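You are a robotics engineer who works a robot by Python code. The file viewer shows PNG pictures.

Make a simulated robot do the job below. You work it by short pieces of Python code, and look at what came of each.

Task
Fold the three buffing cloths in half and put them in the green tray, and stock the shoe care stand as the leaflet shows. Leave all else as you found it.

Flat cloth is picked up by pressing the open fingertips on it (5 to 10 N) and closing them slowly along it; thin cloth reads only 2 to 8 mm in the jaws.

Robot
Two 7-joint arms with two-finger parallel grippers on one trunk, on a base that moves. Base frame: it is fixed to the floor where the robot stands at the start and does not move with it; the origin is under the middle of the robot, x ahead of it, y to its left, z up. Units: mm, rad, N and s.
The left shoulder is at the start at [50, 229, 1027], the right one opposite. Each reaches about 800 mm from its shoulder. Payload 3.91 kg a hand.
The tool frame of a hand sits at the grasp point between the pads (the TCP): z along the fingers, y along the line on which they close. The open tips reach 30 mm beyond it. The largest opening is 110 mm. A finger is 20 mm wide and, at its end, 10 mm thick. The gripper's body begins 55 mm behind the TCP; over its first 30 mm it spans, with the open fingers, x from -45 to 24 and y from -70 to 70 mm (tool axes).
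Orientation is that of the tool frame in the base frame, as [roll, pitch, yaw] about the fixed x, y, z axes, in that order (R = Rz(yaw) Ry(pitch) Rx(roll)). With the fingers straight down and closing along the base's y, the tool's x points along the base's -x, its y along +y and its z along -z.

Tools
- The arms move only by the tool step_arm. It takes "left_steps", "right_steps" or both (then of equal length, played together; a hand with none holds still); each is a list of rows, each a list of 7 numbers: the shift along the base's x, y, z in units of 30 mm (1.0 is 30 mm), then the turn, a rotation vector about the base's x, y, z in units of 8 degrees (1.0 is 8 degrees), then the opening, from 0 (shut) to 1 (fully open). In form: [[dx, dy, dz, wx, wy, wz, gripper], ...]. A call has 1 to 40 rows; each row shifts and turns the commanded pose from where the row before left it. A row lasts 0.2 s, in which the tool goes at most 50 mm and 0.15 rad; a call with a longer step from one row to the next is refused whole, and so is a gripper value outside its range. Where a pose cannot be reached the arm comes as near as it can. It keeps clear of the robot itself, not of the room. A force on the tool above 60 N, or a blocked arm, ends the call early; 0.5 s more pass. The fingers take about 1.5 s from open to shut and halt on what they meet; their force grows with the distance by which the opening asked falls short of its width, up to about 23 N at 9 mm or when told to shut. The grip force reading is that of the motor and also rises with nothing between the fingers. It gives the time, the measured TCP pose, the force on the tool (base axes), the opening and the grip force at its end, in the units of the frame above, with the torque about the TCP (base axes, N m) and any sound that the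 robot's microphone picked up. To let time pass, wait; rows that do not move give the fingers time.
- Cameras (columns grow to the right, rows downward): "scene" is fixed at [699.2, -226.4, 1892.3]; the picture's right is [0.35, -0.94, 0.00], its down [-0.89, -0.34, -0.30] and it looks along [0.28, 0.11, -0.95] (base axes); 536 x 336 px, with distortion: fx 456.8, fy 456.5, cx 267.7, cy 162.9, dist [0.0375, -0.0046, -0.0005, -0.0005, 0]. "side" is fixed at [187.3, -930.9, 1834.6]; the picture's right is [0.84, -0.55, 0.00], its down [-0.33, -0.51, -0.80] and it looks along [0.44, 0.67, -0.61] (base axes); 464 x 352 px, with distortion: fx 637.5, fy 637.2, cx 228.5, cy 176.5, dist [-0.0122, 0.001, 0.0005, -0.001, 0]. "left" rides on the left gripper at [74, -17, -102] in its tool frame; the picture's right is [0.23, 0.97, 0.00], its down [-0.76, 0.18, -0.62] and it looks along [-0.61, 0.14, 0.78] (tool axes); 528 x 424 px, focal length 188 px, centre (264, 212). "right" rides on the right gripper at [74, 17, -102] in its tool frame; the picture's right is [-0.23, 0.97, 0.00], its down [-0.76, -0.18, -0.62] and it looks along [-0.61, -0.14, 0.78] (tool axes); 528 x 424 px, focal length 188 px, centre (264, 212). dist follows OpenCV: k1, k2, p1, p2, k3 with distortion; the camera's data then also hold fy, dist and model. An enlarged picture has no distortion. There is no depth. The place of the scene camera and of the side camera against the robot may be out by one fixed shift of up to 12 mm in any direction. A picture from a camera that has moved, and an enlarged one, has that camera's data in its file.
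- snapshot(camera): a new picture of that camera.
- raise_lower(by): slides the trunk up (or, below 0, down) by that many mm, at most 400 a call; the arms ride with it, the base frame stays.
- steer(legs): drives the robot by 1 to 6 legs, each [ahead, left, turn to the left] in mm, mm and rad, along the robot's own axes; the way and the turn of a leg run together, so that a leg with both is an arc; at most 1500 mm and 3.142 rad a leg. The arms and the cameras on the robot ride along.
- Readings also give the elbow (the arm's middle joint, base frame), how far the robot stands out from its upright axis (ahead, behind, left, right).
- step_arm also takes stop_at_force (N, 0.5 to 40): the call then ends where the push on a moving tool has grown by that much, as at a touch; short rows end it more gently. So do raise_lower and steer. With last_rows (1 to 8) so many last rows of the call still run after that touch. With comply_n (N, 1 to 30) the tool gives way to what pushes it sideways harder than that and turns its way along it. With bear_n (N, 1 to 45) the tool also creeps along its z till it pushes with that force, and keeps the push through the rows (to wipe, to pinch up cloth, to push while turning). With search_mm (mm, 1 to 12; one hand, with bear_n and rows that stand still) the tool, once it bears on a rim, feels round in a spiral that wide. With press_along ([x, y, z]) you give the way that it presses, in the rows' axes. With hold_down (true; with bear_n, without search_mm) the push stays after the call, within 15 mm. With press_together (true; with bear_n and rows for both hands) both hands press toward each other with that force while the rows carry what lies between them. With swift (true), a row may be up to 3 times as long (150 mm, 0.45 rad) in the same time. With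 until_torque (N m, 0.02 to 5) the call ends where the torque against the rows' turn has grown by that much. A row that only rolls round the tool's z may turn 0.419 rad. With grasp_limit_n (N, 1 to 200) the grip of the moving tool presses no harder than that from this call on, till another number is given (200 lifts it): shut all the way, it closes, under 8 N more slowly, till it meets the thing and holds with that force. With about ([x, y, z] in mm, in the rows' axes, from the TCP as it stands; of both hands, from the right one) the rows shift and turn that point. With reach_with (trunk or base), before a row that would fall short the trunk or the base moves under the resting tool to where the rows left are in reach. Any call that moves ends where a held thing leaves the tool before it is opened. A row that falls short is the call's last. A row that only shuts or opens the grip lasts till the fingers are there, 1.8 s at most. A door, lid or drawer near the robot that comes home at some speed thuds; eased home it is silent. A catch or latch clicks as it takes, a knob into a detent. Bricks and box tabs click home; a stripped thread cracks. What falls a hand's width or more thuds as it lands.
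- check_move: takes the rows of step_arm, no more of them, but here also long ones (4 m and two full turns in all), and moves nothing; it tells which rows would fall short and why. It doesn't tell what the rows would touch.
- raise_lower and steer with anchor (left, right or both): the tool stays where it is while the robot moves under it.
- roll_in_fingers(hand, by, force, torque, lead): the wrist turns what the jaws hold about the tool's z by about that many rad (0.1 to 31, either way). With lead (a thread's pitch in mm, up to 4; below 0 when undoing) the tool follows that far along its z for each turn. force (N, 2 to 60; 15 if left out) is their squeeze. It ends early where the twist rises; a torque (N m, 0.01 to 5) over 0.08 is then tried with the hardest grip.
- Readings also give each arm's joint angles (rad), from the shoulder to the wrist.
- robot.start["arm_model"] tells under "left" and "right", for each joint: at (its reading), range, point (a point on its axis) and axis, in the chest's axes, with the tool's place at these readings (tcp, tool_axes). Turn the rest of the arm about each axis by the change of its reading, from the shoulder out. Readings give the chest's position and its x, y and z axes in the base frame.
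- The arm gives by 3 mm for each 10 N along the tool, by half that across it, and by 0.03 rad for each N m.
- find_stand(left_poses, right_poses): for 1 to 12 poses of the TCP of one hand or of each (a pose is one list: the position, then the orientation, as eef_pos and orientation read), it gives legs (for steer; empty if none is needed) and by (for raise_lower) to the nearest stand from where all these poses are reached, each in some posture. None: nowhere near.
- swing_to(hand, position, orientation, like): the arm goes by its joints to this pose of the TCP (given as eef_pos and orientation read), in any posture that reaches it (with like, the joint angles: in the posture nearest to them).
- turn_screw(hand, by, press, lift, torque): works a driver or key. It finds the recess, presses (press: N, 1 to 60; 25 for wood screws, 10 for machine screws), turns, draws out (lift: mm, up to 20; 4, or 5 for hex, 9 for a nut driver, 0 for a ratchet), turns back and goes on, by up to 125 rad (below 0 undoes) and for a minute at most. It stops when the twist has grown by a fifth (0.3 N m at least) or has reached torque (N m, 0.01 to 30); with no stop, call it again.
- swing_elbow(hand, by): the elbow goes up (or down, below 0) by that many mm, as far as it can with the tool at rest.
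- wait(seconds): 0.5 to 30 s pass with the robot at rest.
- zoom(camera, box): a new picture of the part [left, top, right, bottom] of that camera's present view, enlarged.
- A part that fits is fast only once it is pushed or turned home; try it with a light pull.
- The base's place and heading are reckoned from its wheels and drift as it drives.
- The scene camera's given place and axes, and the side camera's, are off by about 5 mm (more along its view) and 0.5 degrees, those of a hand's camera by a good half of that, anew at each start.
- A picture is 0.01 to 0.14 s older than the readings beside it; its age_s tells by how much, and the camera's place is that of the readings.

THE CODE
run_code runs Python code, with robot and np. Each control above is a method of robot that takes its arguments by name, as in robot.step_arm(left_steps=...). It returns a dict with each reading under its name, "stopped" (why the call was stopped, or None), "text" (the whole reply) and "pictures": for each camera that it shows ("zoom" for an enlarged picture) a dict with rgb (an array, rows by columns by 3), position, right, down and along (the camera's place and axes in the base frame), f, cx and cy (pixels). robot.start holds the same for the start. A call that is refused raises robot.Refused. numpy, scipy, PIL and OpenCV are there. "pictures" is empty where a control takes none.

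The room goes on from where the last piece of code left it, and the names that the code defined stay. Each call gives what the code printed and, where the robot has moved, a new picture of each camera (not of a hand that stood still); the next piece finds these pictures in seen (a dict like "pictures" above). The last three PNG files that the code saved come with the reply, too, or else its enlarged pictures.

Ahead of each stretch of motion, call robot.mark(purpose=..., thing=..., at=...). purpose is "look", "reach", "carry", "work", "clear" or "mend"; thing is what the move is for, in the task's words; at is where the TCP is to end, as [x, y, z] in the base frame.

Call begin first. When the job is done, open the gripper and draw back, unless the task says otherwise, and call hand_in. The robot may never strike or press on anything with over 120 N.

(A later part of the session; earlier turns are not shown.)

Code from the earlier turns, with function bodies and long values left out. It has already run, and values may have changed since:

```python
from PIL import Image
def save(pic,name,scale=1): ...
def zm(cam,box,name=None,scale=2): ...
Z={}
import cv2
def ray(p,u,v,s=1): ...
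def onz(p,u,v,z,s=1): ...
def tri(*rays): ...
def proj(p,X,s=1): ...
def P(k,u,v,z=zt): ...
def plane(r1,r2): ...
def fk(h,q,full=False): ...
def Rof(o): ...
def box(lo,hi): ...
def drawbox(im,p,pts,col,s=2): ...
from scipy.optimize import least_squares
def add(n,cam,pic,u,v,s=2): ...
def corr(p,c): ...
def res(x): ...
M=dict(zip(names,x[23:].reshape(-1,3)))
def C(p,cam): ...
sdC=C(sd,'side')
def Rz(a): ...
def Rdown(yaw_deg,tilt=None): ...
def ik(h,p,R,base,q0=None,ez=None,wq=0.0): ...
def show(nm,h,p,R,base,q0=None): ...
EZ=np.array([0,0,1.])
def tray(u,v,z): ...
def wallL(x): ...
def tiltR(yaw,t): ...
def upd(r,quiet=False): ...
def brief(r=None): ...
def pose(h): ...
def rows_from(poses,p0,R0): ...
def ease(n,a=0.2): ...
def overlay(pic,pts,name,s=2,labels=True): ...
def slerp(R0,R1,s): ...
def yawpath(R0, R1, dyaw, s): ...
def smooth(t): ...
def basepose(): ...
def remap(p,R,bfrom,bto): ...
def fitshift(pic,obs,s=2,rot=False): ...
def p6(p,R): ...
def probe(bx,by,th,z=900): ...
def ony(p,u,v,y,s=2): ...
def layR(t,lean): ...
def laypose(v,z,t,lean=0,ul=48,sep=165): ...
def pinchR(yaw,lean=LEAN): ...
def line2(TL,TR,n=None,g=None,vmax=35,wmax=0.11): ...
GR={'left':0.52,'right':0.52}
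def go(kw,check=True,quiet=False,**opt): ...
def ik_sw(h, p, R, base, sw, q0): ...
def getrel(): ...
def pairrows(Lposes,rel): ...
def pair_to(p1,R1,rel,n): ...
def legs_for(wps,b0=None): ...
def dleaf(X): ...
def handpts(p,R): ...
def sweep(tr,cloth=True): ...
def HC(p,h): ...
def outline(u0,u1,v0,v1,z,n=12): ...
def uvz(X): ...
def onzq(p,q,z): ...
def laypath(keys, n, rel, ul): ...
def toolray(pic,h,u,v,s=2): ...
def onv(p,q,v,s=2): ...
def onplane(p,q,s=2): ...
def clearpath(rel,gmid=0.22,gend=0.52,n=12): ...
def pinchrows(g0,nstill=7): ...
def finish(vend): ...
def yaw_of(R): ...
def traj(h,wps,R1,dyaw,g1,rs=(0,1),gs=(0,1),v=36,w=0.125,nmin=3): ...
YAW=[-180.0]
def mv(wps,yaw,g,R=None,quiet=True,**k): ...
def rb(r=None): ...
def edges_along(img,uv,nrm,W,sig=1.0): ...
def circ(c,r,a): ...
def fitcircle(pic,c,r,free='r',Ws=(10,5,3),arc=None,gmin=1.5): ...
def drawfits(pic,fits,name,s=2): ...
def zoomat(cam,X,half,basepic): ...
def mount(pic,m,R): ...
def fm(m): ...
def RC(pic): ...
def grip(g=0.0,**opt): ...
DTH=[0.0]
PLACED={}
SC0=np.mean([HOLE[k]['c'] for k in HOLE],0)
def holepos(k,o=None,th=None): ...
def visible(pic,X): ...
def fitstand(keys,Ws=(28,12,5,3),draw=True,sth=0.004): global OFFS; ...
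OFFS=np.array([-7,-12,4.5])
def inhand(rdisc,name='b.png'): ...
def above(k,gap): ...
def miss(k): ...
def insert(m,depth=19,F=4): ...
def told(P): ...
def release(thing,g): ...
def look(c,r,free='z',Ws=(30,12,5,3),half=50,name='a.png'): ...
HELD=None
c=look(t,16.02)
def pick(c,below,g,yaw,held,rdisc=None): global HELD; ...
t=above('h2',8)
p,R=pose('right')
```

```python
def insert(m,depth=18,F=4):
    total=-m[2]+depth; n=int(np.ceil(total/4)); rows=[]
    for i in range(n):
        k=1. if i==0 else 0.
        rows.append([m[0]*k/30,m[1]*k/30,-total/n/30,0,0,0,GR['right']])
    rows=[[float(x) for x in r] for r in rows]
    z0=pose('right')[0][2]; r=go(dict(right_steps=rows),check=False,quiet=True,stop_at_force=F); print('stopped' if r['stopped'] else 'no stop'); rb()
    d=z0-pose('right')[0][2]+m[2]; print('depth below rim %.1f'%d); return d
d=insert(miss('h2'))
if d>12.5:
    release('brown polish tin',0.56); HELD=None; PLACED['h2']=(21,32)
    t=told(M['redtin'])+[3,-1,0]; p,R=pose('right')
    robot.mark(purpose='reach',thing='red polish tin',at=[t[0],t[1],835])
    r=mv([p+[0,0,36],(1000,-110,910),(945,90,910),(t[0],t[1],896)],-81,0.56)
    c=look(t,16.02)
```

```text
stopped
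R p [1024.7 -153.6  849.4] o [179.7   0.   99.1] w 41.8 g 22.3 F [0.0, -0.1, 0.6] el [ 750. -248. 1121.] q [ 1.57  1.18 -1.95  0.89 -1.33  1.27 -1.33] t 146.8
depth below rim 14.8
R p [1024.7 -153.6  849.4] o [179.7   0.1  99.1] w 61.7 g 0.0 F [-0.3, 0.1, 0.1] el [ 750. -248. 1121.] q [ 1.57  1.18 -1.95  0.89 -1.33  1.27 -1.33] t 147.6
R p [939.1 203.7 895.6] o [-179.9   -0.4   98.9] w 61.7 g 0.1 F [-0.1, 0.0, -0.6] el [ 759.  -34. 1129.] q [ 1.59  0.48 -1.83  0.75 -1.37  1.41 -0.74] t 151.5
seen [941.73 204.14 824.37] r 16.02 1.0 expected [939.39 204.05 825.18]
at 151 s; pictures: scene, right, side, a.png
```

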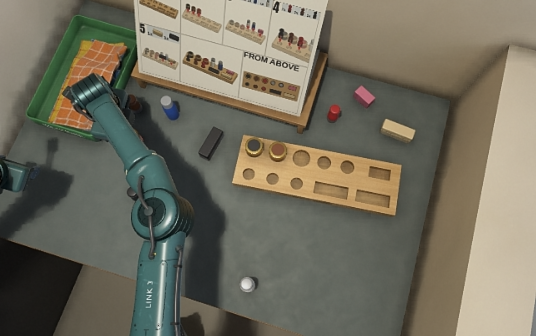

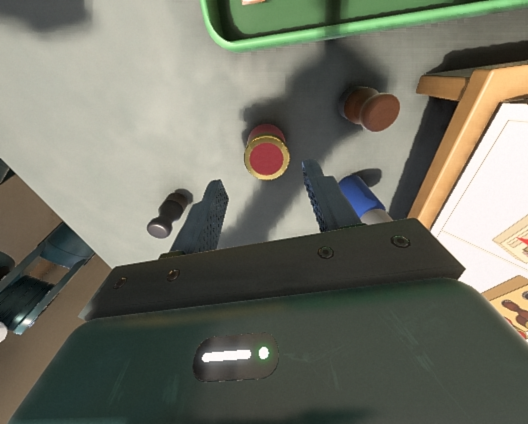

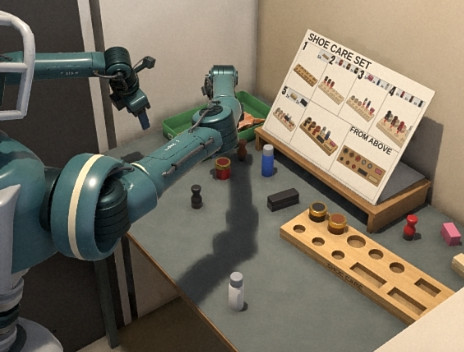

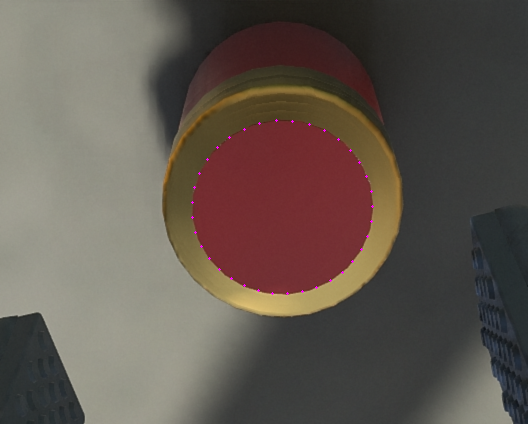

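```python
pick(c,19,0.52,-81,dict(r=21,h=46.5),16.02)
t=above('h3',8); p,R=pose('right')
robot.mark(purpose='carry',thing='red polish tin',at=[t[0],t[1],850])
r=mv([p+[0,-3,40],(945,120,915),(985,-90,916),(t[0]-8,t[1]+8,912),t+[0,0,14],t],-81,0,v=40)
fitstand(['h3','g3','g2'],Ws=(10,5,3),sth=0.003); print('miss',miss('h3'))
```

```text
R p [941.8 204.4 835.4] o [-180.     0.1   99. ] w 58.8 g 0.1 F [-0.4, -0.2, 0.1] el [ 751.  -17. 1095.] q [ 1.47  0.42 -1.83  0.63 -1.38  1.32 -0.8 ] t 152.6
R p [942.1 204.3 835.5] o [-180.     0.1   99. ] w 41.5 g 22.9 F [-0.3, -0.1, 0.1] el [ 751.  -17. 1095.] q [ 1.47  0.42 -1.83  0.63 -1.38  1.32 -0.8 ] t 153.6
in tool [ 0.4  -0.2  10.34] 1.0
R p [1033.7 -213.6  871. ] o [179.8   0.3  99. ] w 41.5 g 23.5 F [-0.5, 0.1, -0.8] el [ 743. -263. 1124.] q [ 1.58  1.24 -1.91  0.78 -1.34  1.34 -1.49] t 157.6
stand offs [ -9.76 -21.03   5.51] th -0.68 [('h3', 36, 0.97, 0.04), ('g3', 71, 1.0, 0.01), ('g2', 90, 1.0, 0.03)]
miss [-0.87  1.35 -7.28]
at 158 s; pictures: scene, right, side, a.png
```

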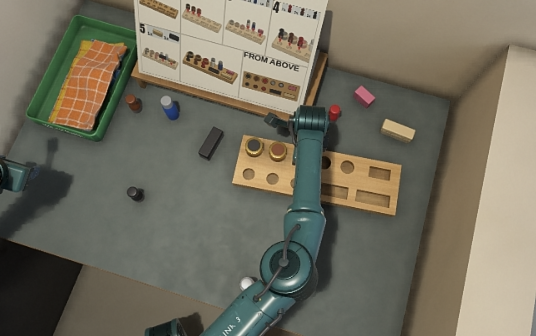

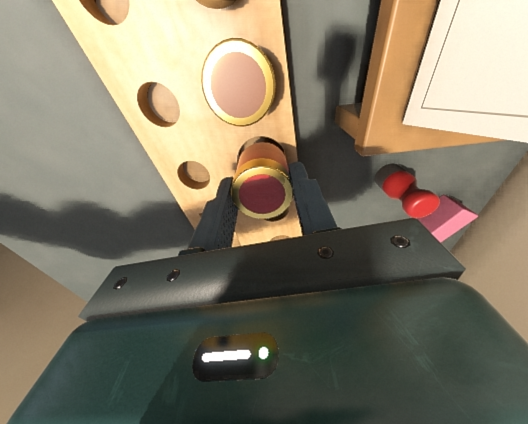

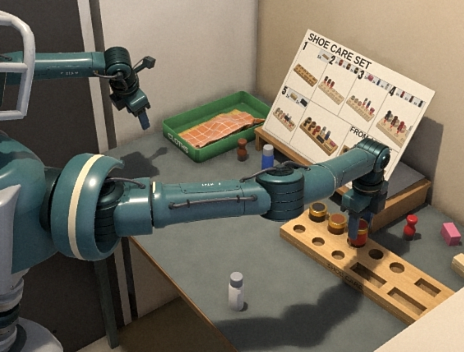

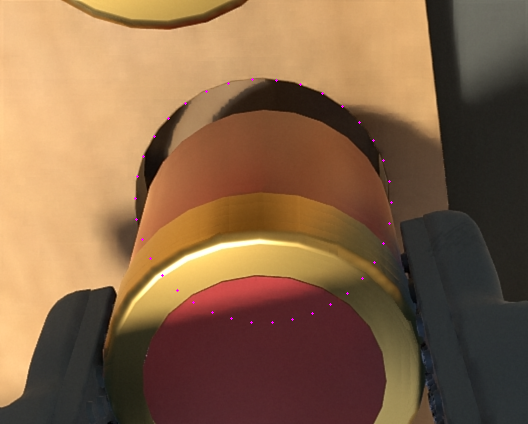

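```python
d=insert(miss('h3'))
PROF={'bottle':[(14,0),(15.5,0.8),(16,2.5),(16,62),(15.4,64.5),(13.5,66),(13.5,85),(12.7,87.2),(10.5,88.3)],
      'dauber':[(12,0),(13,1.2),(13,18),(13.2,19),(13.2,29),(11.5,35),(8,41),(8,45),(11,49),(12.2,52),(12.2,57),(11,60.3),(8,62)]}
def dense(pr,n=70):
    pr=np.array(pr,float); d=np.r_[0,np.cumsum(np.linalg.norm(np.diff(pr,axis=0),axis=1))]; t=np.unique(np.r_[np.linspace(0,d[-1],n),d]); return np.c_[np.interp(t,d,pr[:,0]),np.interp(t,d,pr[:,1])]
def silhouette(pic,base,pr,step=7,Rax=np.eye(3)):
    D=dense(pr); a=np.radians(np.arange(0,360,3.)); K=4; H,W=pic['rgb'].shape[:2]; m=np.zeros((H*K,W*K),np.uint8); P=[];UV=[]
    for r,z in D:
        X=circ([0,0,z],r,a); uv=proj(pic,base+X@Rax.T); cv2.fillConvexPoly(m,np.round((uv+0.5)*K-0.5).astype(np.int32),1); P.append(X);UV.append(uv)
    P=np.concatenate(P);UV=np.concatenate(UV)
    cn=max(cv2.findContours(m,cv2.RETR_EXTERNAL,cv2.CHAIN_APPROX_NONE)[0],key=len)[:,0].astype(float); cn=(cn+0.5)/K-0.5
    tg=np.roll(cn,-8,0)-np.roll(cn,8,0); n=np.c_[tg[:,1],-tg[:,0]]; n/=np.linalg.norm(n,axis=1)[:,None]+1e-9; cn,n=cn[::step*K],n[::step*K]
    from scipy.spatial import cKDTree
    i=cKDTree(UV).query(cn)[1]; return cn,n,P[i]
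def fitrev(pic,base,pr,Ws=(24,10,5,3),occl=False,freez=False,name='a.png'):
    global HELD
    base=np.array(base,float); z0=base[2]
    for W in Ws:
        cn,n,P=silhouette(pic,base,pr)
        if occl:
            hh=HELD; HELD=None; vis=visible(pic,base+P); HELD=hh; cn,n,P=cn[vis],n[vis],P[vis]
        e,g=edges_along(pic['rgb'],cn,n,W); ok=g>1.2; d0=cn-proj(pic,base+P)
        def f(x): return np.r_[(((proj(pic,x+P)+d0-e)*n).sum(1))[ok],(x[2]-z0)/(1.0 if freez else 0.01)]
        s=least_squares(f,base,loss='cauchy',f_scale=max(1,W/5)); base=s.x
    if name:
        im=pic['rgb'].copy()
        for u,v in silhouette(pic,base,pr)[0]: cv2.circle(im,(int(round(u)),int(round(v))),1,(255,0,255),-1)
        Image.fromarray(im).resize((im.shape[1]*2,im.shape[0]*2),Image.BICUBIC).save(name)
    print('fit',base,'inl %.2f'%np.mean(np.abs(s.fun)<1.5),len(s.fun)); return base
if d>12.5:
    release('red polish tin',0.56); HELD=None; PLACED['h3']=(21,32)
    t=told(M['white']); p,R=pose('right')
    robot.mark(purpose='reach',thing='white bottle',at=[t[0],t[1],852])
    r=mv([p+[0,0,36],(990,-210,915),(t[0]+40,t[1],928),(t[0],t[1],925)],-81,0.5)
fitrev(C(zoomat('side',M['blue']+[0,0,-40],35,sdC),'side'),[*M['blue'][:2],773],PROF['bottle'],Ws=(8,4,3),name='a.png')
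fitrev(C(zoomat('side',M['browndaub']+[0,0,-30],35,sdC),'side'),[*M['browndaub'][:2],773],PROF['dauber'],Ws=(8,4,3),name='b.png')
```

```text
stopped
R p [1032.5 -211.3  848.8] o [179.7   0.3  99. ] w 41.5 g 23.2 F [-0.3, 0.2, 0.4] el [ 745. -259. 1116.] q [ 1.51  1.22 -1.9   0.76 -1.3   1.29 -1.49] t 159.8
depth below rim 14.9
R p [1032.5 -211.5  848.7] o [179.7   0.3  99. ] w 61.4 g 0.1 F [-0.5, 0.2, 0.2] el [ 745. -259. 1116.] q [ 1.51  1.22 -1.9   0.76 -1.3   1.29 -1.49] t 160.3
R p [ 702.2 -192.6  925.1] o [-179.9    0.    99. ] w 55.4 g 0.0 F [-0.3, 0.0, -0.2] el [ 521. -432. 1092.] q [ 1.77  2.19 -1.75  2.44 -1.66  1.65 -0.74] t 163.3
fit [1047.35  167.68  773.  ] inl 0.85 73
fit [1025.1   258.84  773.  ] inl 0.60 48
at 163 s; pictures: scene, right, side, a.png, b.png
```

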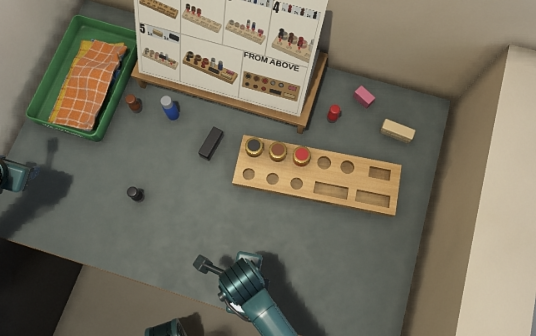

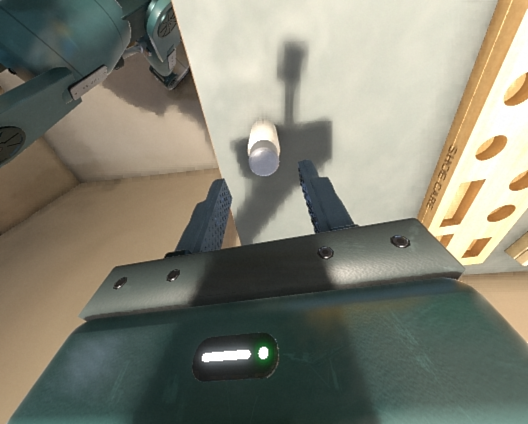

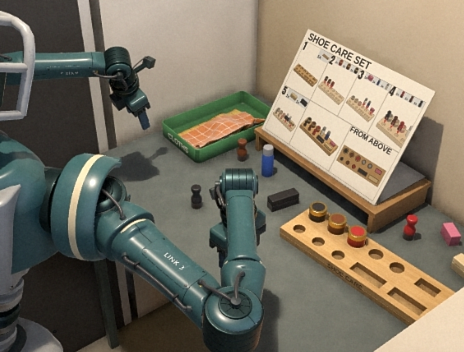

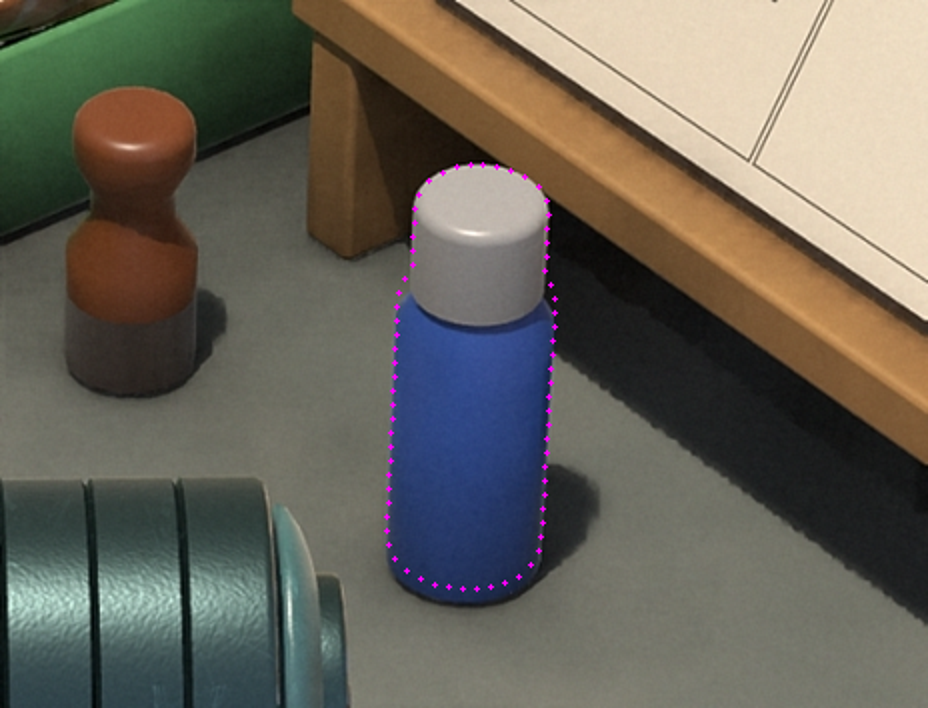

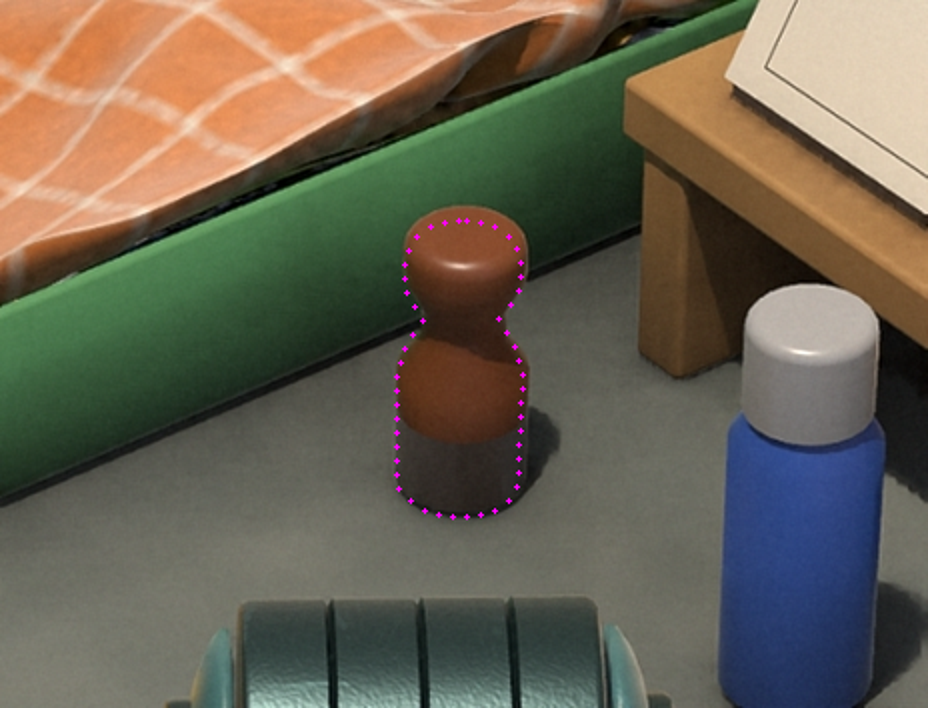

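```python
PROF={'bottle':[(14,0),(15.5,.8),(16,2.5),(16,63),(15,66),(13.5,67.5),(13.5,88.5),(12.7,90.7),(10.5,91.8)],
      'dauber':[(13,0),(13.8,1.2),(13.8,19),(14,20),(14,31),(12,37),(8.8,43),(8.8,47),(11.8,52),(13,55),(13,61),(11.8,64),(8.5,65.5)]}
fitrev(C(zoomat('side',M['blue']+[0,0,-40],35,sdC),'side'),[*M['blue'][:2],773],PROF['bottle'],Ws=(8,4,3),name=None)
fitrev(C(zoomat('side',M['browndaub']+[0,0,-30],35,sdC),'side'),[*M['browndaub'][:2],773],PROF['dauber'],Ws=(8,4,3),name='b.png')
def lookrev(xy,kind,zt_=777.3,half=55,name='a.png',Ws=(24,10,5,3),freez=True):
    h=PROF[kind][-1][1]; q=RC(zoomat('right',[xy[0],xy[1],zt_+h*0.6],half,RC(robot.snapshot(camera='right')['pictures']['right'])))
    return fitrev(q,[xy[0],xy[1],zt_],PROF[kind],Ws=Ws,occl=True,freez=freez,name=name)
bw=lookrev(t,'bottle')
```

```text
fit [1043.49  162.72  773.  ] inl 0.86 76
fit [1025.53  258.4   773.  ] inl 0.88 56
fit [ 702.25 -190.9   774.63] inl 0.52 95
at 163 s; pictures: b.png, a.png
```

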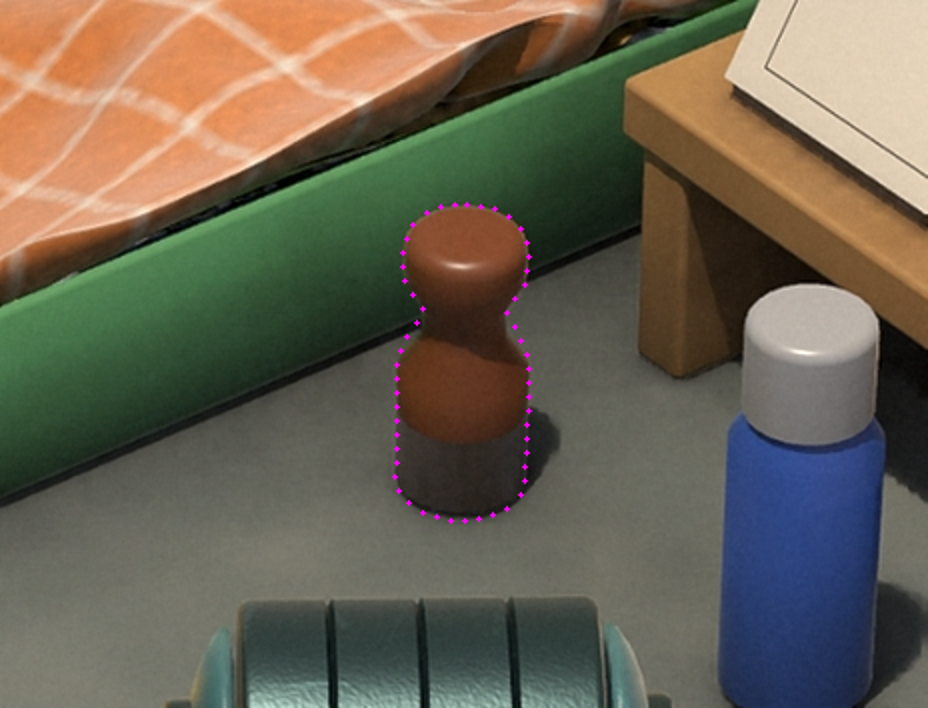

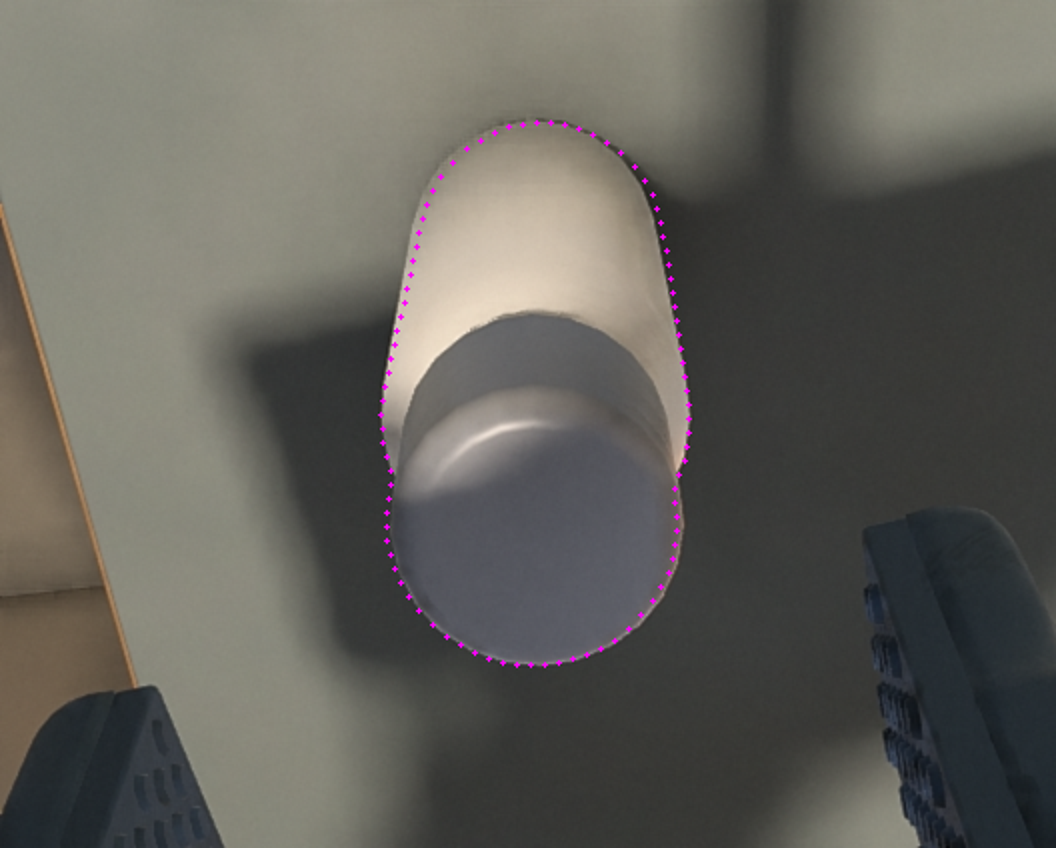

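```python
def inhandrev(kind,name='b.png',Ws=(14,6,3)):
    p,R=pose('right'); h=HELD['h']; b0=p+R@(HELD['c']+[0,0,h])
    q=RC(zoomat('right',b0+[0,0,h*0.6],75,RC(robot.snapshot(camera='right')['pictures']['right'])))
    b1=fitrev(q,b0,PROF[kind],Ws=Ws,occl=True,freez=True,name=name); HELD['c']=R.T@(b1-p)-[0,0,h]; print('in tool',HELD['c'])
c=np.array([bw[0],bw[1],776+91.8])
pick(c,45,0.44,-81,dict(r=16,h=91.8)); inhandrev('bottle')
t=above('h4',9); p,R=pose('right')
robot.mark(purpose='carry',thing='white bottle',at=[t[0],t[1],868])
r=mv([p+[3,0,35],(790,-225,912),(t[0]-12,t[1]-2,912),t+[0,0,8],t],-81,0,v=40)
fitstand(['h4','g3'],Ws=(10,5,3),sth=0.002); print('miss',miss('h4'))
```

```text
R p [ 702.4 -191.6  852.3] o [-179.8    0.    99. ] w 49.4 g 0.1 F [-0.3, -0.1, 0.1] el [ 528. -430. 1093.] q [ 1.75  2.16 -2.05  2.38 -1.87  1.42 -0.73] t 164.6
R p [ 702.2 -191.6  852.4] o [-179.8    0.    99. ] w 31.0 g 23.2 F [0.4, 0.3, 0.7] el [ 528. -430. 1093.] q [ 1.75  2.16 -2.05  2.38 -1.88  1.42 -0.73] t 165.3
fit [ 702.05 -189.62  777.15] inl 0.92 48
in tool [  1.98   0.43 -16.55]
R p [1041.1 -270.6  892.1] o [-180.    -0.3   99. ] w 31.0 g 23.3 F [-0.5, 0.3, -0.6] el [ 744. -261. 1125.] q [ 1.57  1.23 -1.88  0.55 -1.3   1.41 -1.7 ] t 168.6
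stand offs [-11.12 -20.79   4.99] th -0.67 [('h4', 34, 1.0, -0.01), ('g3', 90, 1.0, 0.07)]
miss [ -1.01  -0.07 -10.48]
at 169 s; pictures: scene, right, side, b.png, a.png
```

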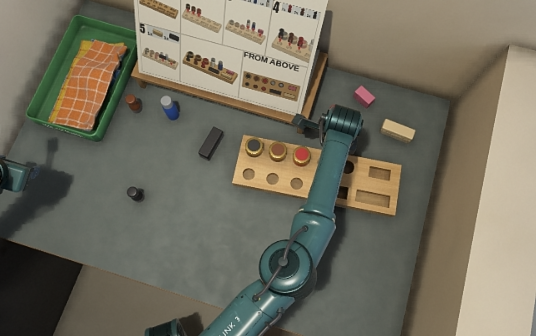

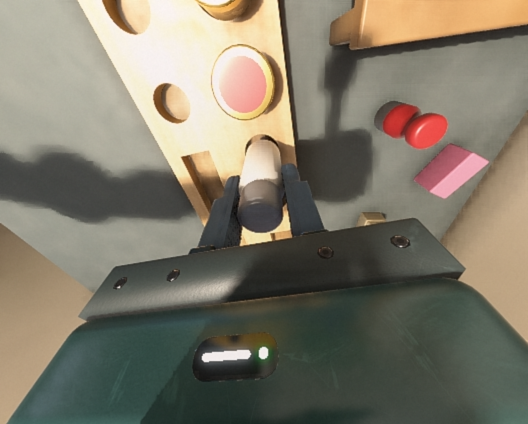

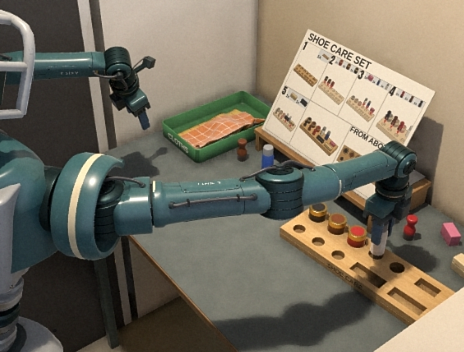

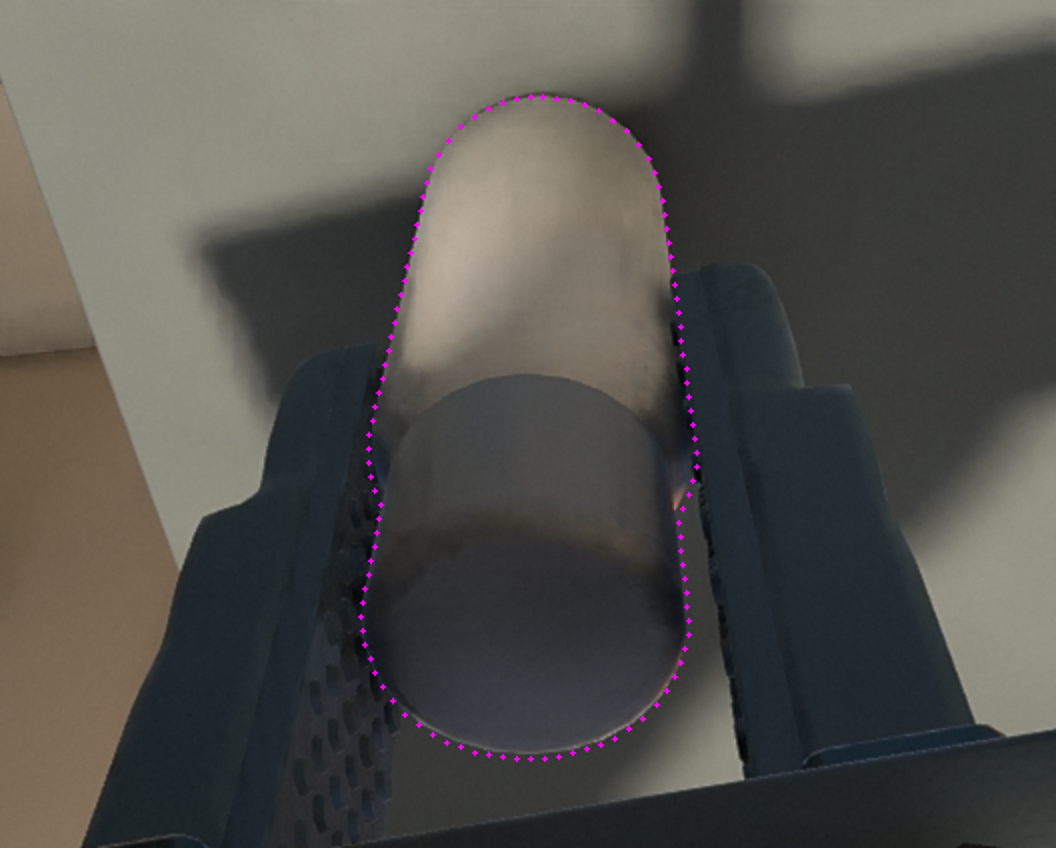

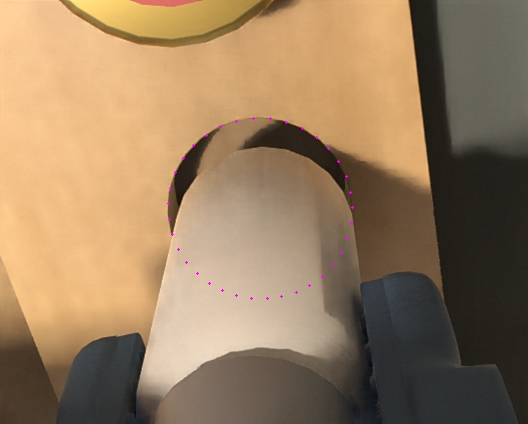

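```python
d=insert(miss('h4'))
def rectpts(c,th,L,W,n=10,trim=0.12):
    e1=np.array([np.cos(th),np.sin(th),0]);e2=np.array([-np.sin(th),np.cos(th),0]); t=np.linspace(-0.5+trim,0.5-trim,n); P=[];N=[];I=[]
    for i,(nrm,hd,tg,ln) in enumerate([(e2,W/2,e1,L),(-e2,W/2,e1,L),(e1,L/2,e2,W),(-e1,L/2,e2,W)]):
        for s_ in t: P.append(c+nrm*hd+tg*ln*s_);N.append(nrm);I.append(i)
    return np.array(P),np.array(N),np.array(I)
s2c=C(Z['s2'],'scene'); s1c=C(Z['s1'],'scene')
def rect_from(pic,qs,z):
    P=np.array([onz(pic,*q,z,2) for q in qs]); c=P.mean(0); a=(P[1]-P[0]+P[2]-P[3])/2; b_=(P[3]-P[0]+P[2]-P[1])/2
    return dict(c=c,th=np.arctan2(a[1],a[0]),L=np.linalg.norm(a),W=np.linalg.norm(b_))
def fitrect(pic,Rc,free=(0,1,2,3,4),Ws=(6,3,2),sides=(0,1,2,3),occl=False,n=14,trim=0.1):
    x=np.r_[Rc['c'][:2],Rc['th'],Rc['L'],Rc['W'],Rc['c'][2]]; free=list(free)
    for W in Ws:
        c=np.r_[x[:2],x[5]]; P,N,I=rectpts(c,*x[2:5],n,trim); k=np.isin(I,sides)
        if occl: k&=visible(pic,P)
        P,N,I=P[k],N[k],I[k]; uv=proj(pic,P); tg=proj(pic,P+np.cross(N,EZ))-uv; nn=np.c_[tg[:,1],-tg[:,0]]; nn/=np.linalg.norm(nn,axis=1)[:,None]
        e,g=edges_along(pic['rgb'],uv,nn,W); ok=g>1.0; O=np.array(pic['position']); D=np.array([ray(pic,*q)[1] for q in e[ok]]); I=I[ok]
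        def f(y):
            v=x.copy(); v[free]=y; X=O+D*((v[5]-O[2])/D[:,2])[:,None]; a=(X[:,0]-v[0])*np.cos(v[2])+(X[:,1]-v[1])*np.sin(v[2]); b_=-(X[:,0]-v[0])*np.sin(v[2])+(X[:,1]-v[1])*np.cos(v[2])
            return np.choose(I,[b_-v[4]/2,-b_-v[4]/2,a-v[3]/2,-a-v[3]/2])
        s=least_squares(f,x[free],loss='cauchy',f_scale=0.3*max(1,W/6)); x[free]=s.x
    return dict(c=np.r_[x[:2],x[5]],th=x[2],L=x[3],W=x[4],inl=round(float(np.mean(np.abs(s.fun)<0.4)),2),n=np.bincount(I,minlength=4))
def pr(k,R_): print(k,R_['c'],'th %.2f L %.1f W %.1f'%(np.degrees(R_['th']),R_['L'],R_['W']),R_.get('inl'),R_.get('n'))
def drawrect(pic,Rs,name,s=2):
    im=np.ascontiguousarray(cv2.resize(pic['rgb'],None,fx=s,fy=s,interpolation=cv2.INTER_CUBIC))
    for R_ in Rs:
        for u,v in proj(pic,rectpts(R_['c'],R_['th'],R_['L'],R_['W'],9,0)[0],s): cv2.circle(im,(int(round(u)),int(round(v))),1,(255,0,255),-1)
    Image.fromarray(im).save(name)
SLOT={}
for k,qs in [('s1',[(641,569),(484,539),(494,485),(645,514)]),('s2',[(830,606),(674,577),(681,523),(836,553)]),('s3',[(833,484),(735,465),(741,416),(838,434)])]:
    SLOT[k]=fitrect(s2c,rect_from(s2c,qs,801.37),Ws=(4,2,2)); pr(k,SLOT[k])
BOX={'pink':rect_from(s2c,[(733,134),(673,77),(703,47),(766,104)],803),'tan':rect_from(s2c,[(932,296),(796,243),(814,199),(950,252)],806),'black':rect_from(s1c,[(699,392),(778,259),(733,237),(654,370)],806)}
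for k in BOX: pr(k,BOX[k])
drawrect(s2c,list(SLOT.values())+[BOX['pink'],BOX['tan']],'a.png'); zm('scene',[340,75,430,155],'b.png');
```

```text
stopped
R p [1040.9 -270.2  867.2] o [-180.    -0.3   99. ] w 30.7 g 23.6 F [0.0, 0.3, 0.6] el [ 746. -256. 1114.] q [ 1.48  1.21 -1.86  0.52 -1.25  1.36 -1.72] t 170.8
depth below rim 14.4
s1 [ 991.02 -285.01  801.37] th 99.20 L 83.1 W 30.7 1.0 [14 14 14 14]
s2 [1007.35 -386.01  801.37] th 99.23 L 82.9 W 30.7 1.0 [14 14 14 14]
s3 [1074.09 -383.49  801.37] th 98.99 L 52.8 W 28.6 1.0 [14 14 14 14]
pink [1262.76 -286.72  803.  ] th 63.53 L 48.2 W 26.6 None None
tan [1200.61 -394.36  806.  ] th 87.42 L 79.0 W 28.6 None None
black [1001.8    36.71  806.  ] th -6.98 L 78.2 W 25.3 None None
at 171 s; pictures: scene, right, side, a.png, b.png
```

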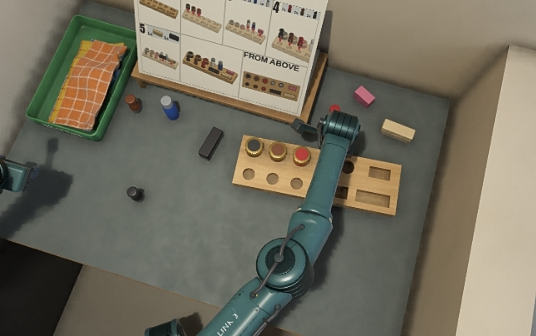

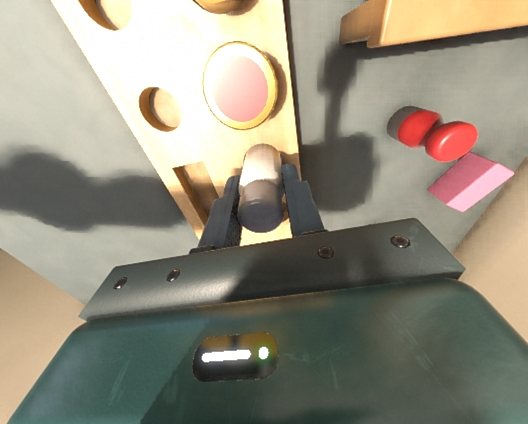

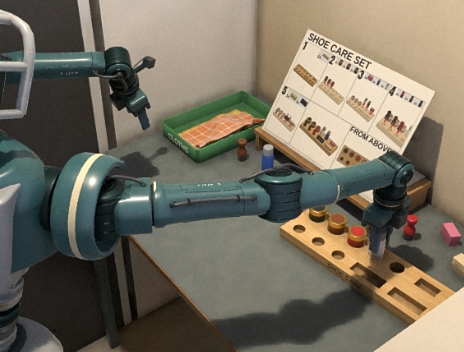

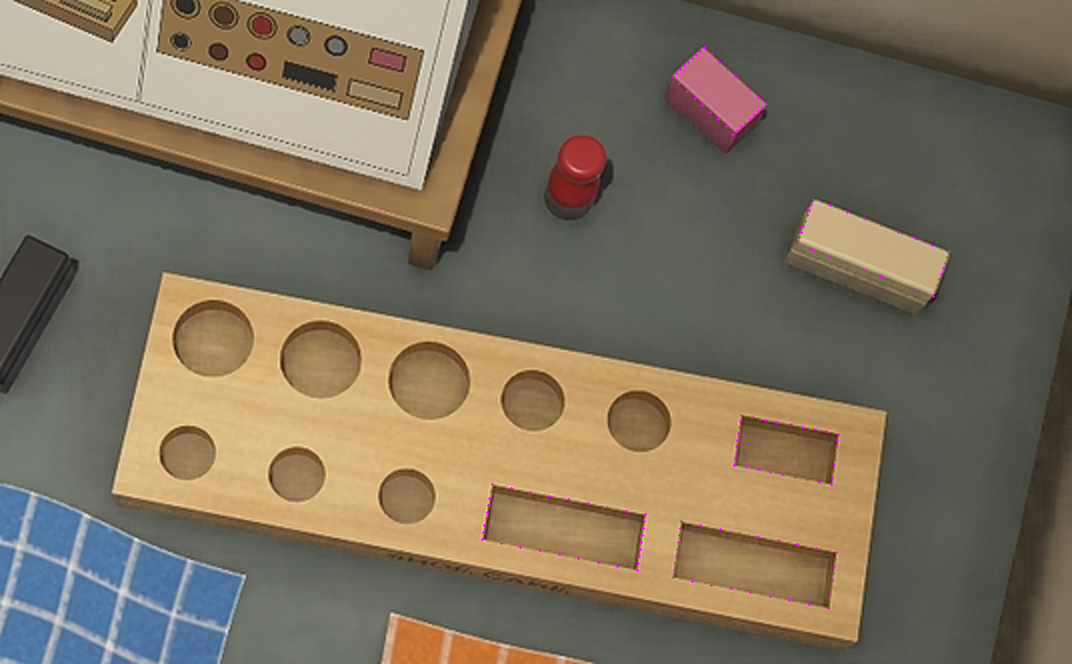

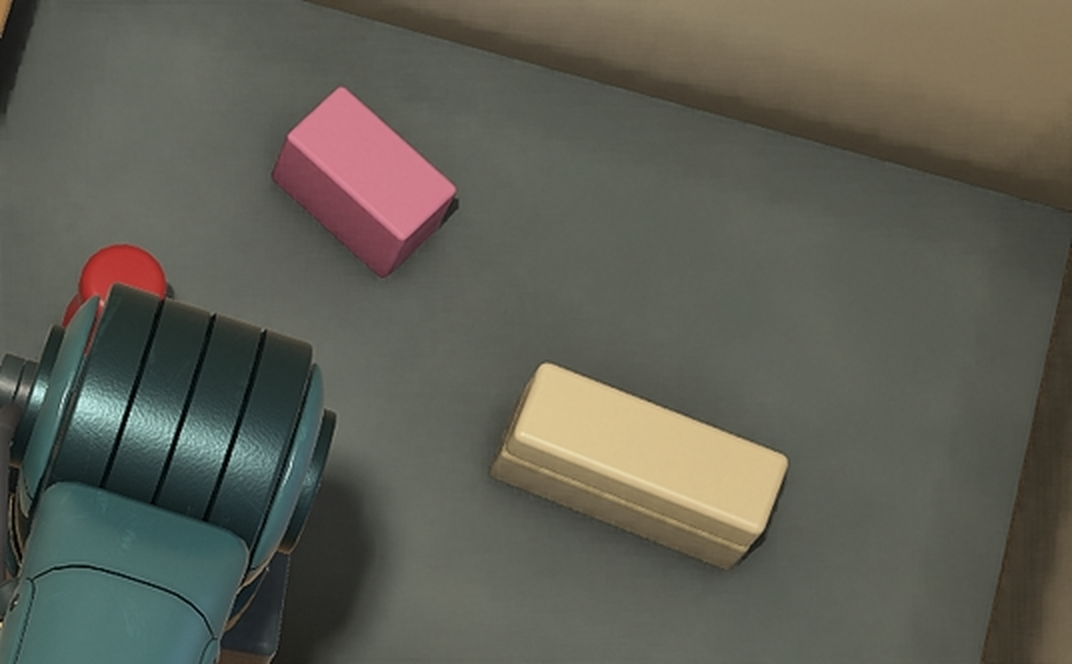

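```python
release('white bottle',0.42); HELD=None; PLACED['h4']=(16,78)
SB=np.array([436,-125,np.radians(55)]); b=basepose()
pk=told(BOX['pink']['c']); print('pink',pk)
Rk=pinchR(-207.2,18); pre=pk+[-35,5,95]-30*Rk[:,2]
pa,Ra=remap(pre,Rk,SB,b); print(pa)
robot.mark(purpose='reach',thing='pink block',at=[float(pk[0]-9),float(pk[1]+4),824])
p,R=pose('right')
r=mv([p+[0,0,45],p+[-6,-15,72],pa+[0,0,5]],-207.2-(55-np.degrees(b[2])),0.6,R=Ra,rs=(0.42,1),gs=(0.5,1))
legs,tr=legs_for([(436,-125,55)]); print(legs,sweep(tr,False))
for B in tr[::7]:
    print([remap(pose(h)[0],np.eye(3),b,B)[0].round() for h in('left','right')],max(remap(x,np.eye(3),b,B)[0][0] for x in handpts(*pose('right'))))
```

```text
R p [1039.9 -271.   867.4] o [-180.    -0.3   99. ] w 45.8 g 0.0 F [-0.3, 0.0, 0.1] el [ 745. -258. 1115.] q [ 1.49  1.22 -1.86  0.54 -1.25  1.36 -1.71] t 171.3
pink [1250.28 -310.39  807.99]
[ 983.97 -338.19  931.52]
R p [ 983.9 -338.5  936.9] o [179.9 -17.8 -40.3] w 66.2 g 0.0 F [-0.5, 0.1, 0.0] el [ 649. -377. 1119.] q [ 1.75  1.73 -1.74  1.32 -1.87  1.41  1.05] t 179.8
[[8.38830021907584, -211.00024082843018, 0.2288626385203948]] {'leaflet': (64, 'righthand'), 'wallL': (54, 'leftelbow'), 'wallR': (71, 'rightelbow')}
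[array([764., 340., 972.]), array([ 984., -338.,  937.])] 1053.3594520355036
[array([801., 323., 972.]), array([1096., -326.,  937.])] 1167.05259179853
[array([839., 309., 973.]), array([1207., -301.,  937.])] 1277.7076274216893
at 180 s; pictures: scene, right, side
```

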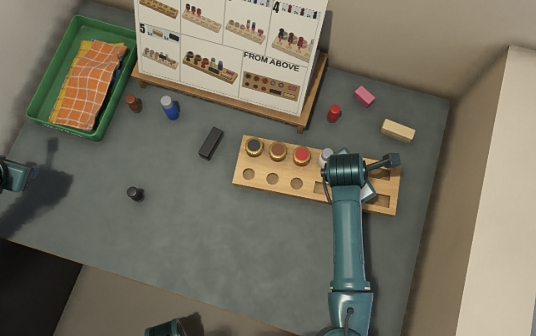

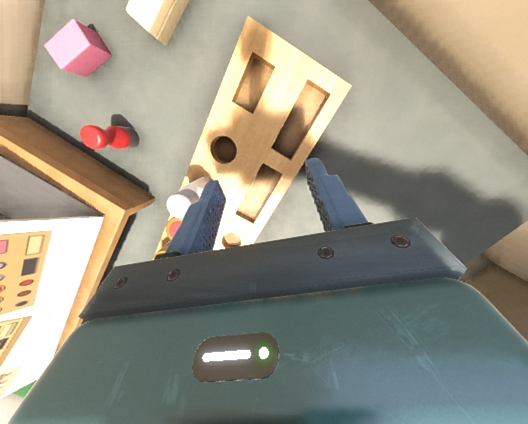

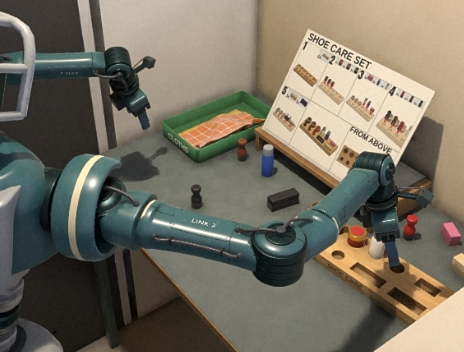

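```python
upd(robot.steer(legs=legs)); YAW[0]=-207.2; print(yaw_of(pose('right')[1]))
Rb_=robot.snapshot(camera='right')['pictures']['right']
pts={'pink':pk,'tan':told(BOX['tan']['c']),'dauber':told(M['reddaub'])}
overlay(RC(Rb_),pts,'a.png'); Z['pk']=RC(zoomat('right',pk,50,RC(Rb_))); save(Z['pk'],'b.png',2)
```

```text
left p [840.8 307.5 972.3] o [-165.4  -17.5   11.5] w 60.2 g 0.1 F [1.4, 0.0, 1.6] el [ 497.  264. 1172.] q [ 1.73 -0.11 -1.78  0.98 -1.66  1.28  0.42]
right p [1204.7 -305.1  936.6] o [179.9 -17.8 -27.5] w 66.2 g 0.1 F [-0.4, 0.1, 0.1] el [ 887. -417. 1120.] q [ 1.74  1.72 -1.74  1.32 -1.87  1.41  1.05]
t 182.3 base [435.7, -122.8, 0.953] chest [434.6, -124.1, 1127.7] out [630.0, 300.0, 300.0, 800.0]
152.49802583372048
at 182 s; pictures: scene, right, left, side, a.png, b.png
```

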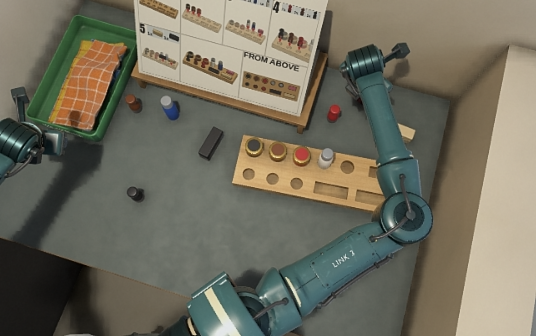

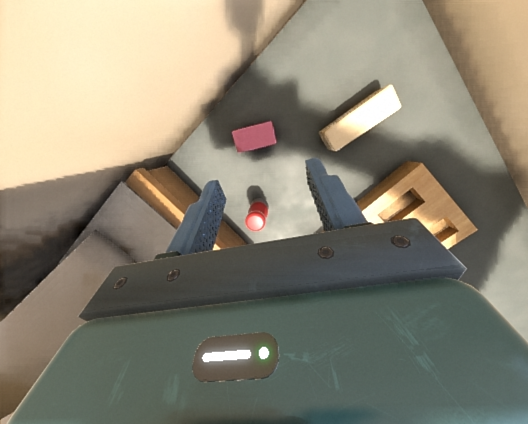

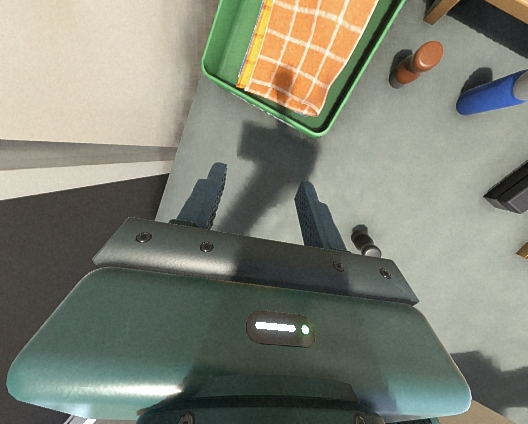

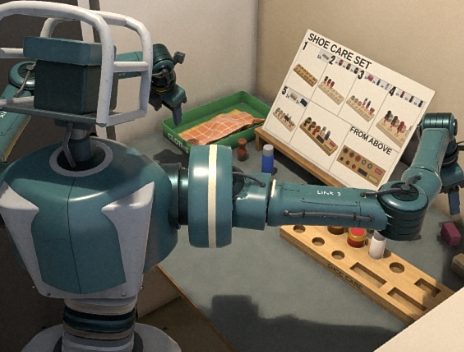

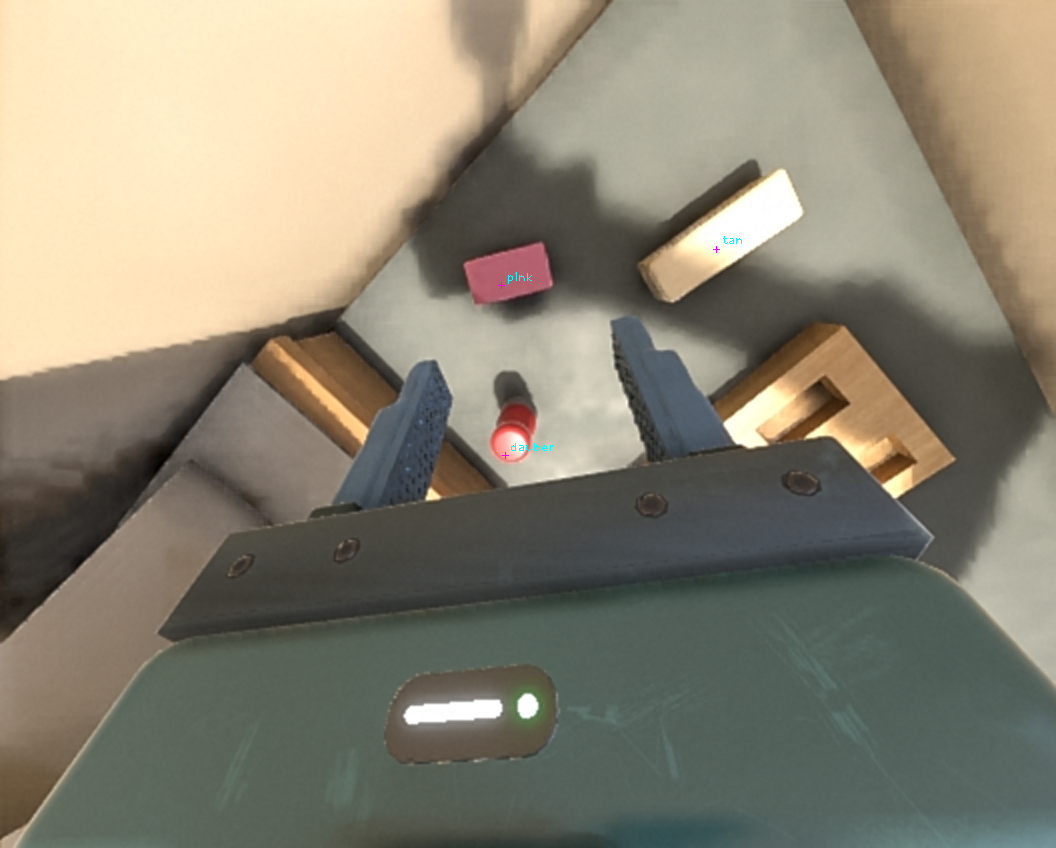

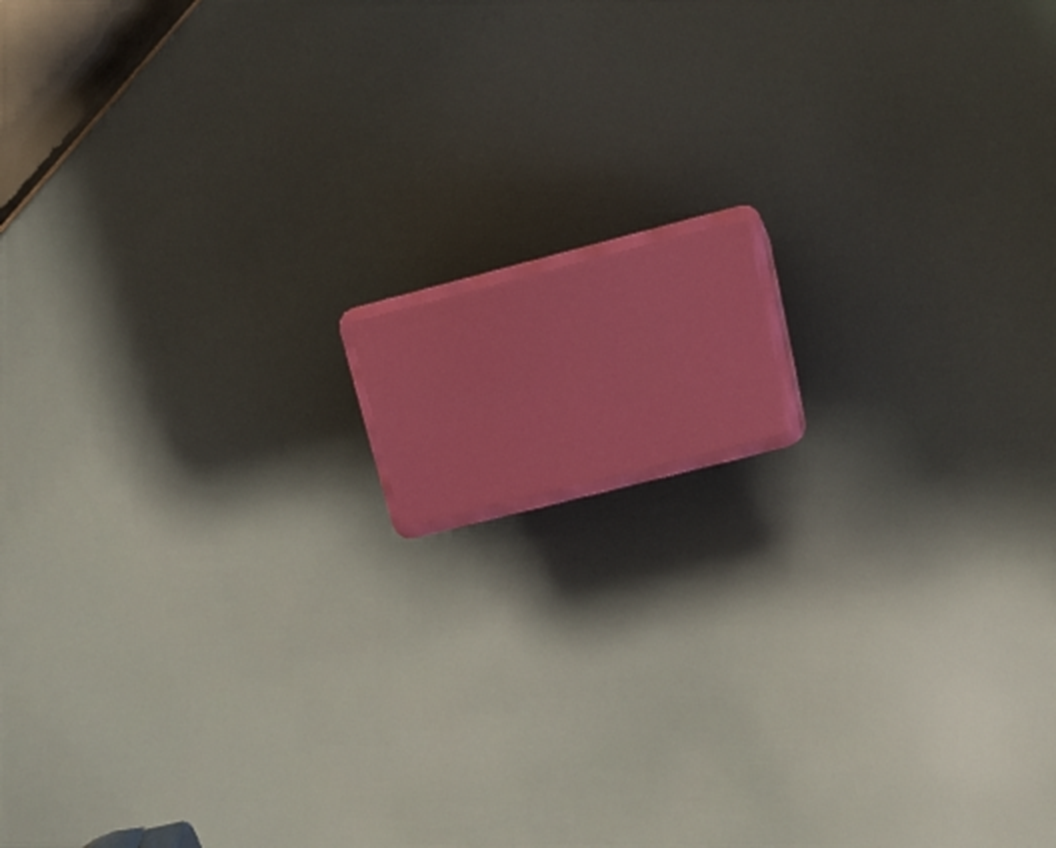

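```python
q=Z['pk']; Rc=rect_from(q,[(806,440),(400,541),(338,313),(757,202)],807); pr('corners',Rc)
f1=fitrect(q,Rc,Ws=(8,4,3)); pr('fixed z',f1)
f2=fitrect(q,{**f1,'L':50.2,'W':26.1},free=(0,1,2,5),Ws=(8,4,3)); pr('fixed size',f2)
base=RC(Rb_); print('back edge',[onz(base,*u,777.5,2) for u in[(608,5),(345,312)]],'right edge',[onz(base,*u,777.5,2) for u in[(848,5),(1050,410)]])
print('heights: pink',tri(ray(C(Z['s2'],'scene'),733,134,2),ray(C(Z['d2'],'side'),864,229,2)), tri(ray(C(Z['s2'],'scene'),727,151,2),ray(C(Z['d2'],'side'),852,273,2)))
print('black',tri(ray(s1c,699,392,2),ray(C(Z['d1'],'side'),661,542,2)),tri(ray(s1c,707,412,2),ray(C(Z['d1'],'side'),657,615,2)))
rd=lookrev(told(M['reddaub'])+[7,-6,0],'dauber',Ws=(30,12,5,3))
```

```text
corners [1251.7 -317.6  807. ] th 63.49 L 49.3 W 25.6 None None
fixed z [1251.71 -317.62  807.  ] th 63.41 L 50.1 W 25.9 1.0 [14 14 14 14]
fixed size [1251.77 -317.56  806.45] th 63.41 L 50.2 W 26.1 1.0 [14 14 14 14]
back edge [array([1322.66, -445.21,  777.5 ]), array([1312.44, -206.63,  777.5 ])] right edge [array([1239.65, -537.36,  777.5 ]), array([ 947.91, -547.86,  777.5 ])]
heights: pink (array([1241.14, -302.81,  802.03]), [0.8, 0.8]) (array([1242.97, -303.76,  772.86]), [0.6, 0.6])
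black (array([961.55,  28.71, 807.  ]), [0.1, 0.1]) (array([961.94,  29.08, 772.46]), [0.3, 0.3])
fit [1172.78 -255.48  771.67] inl 0.93 57
at 182 s; pictures: a.png
```

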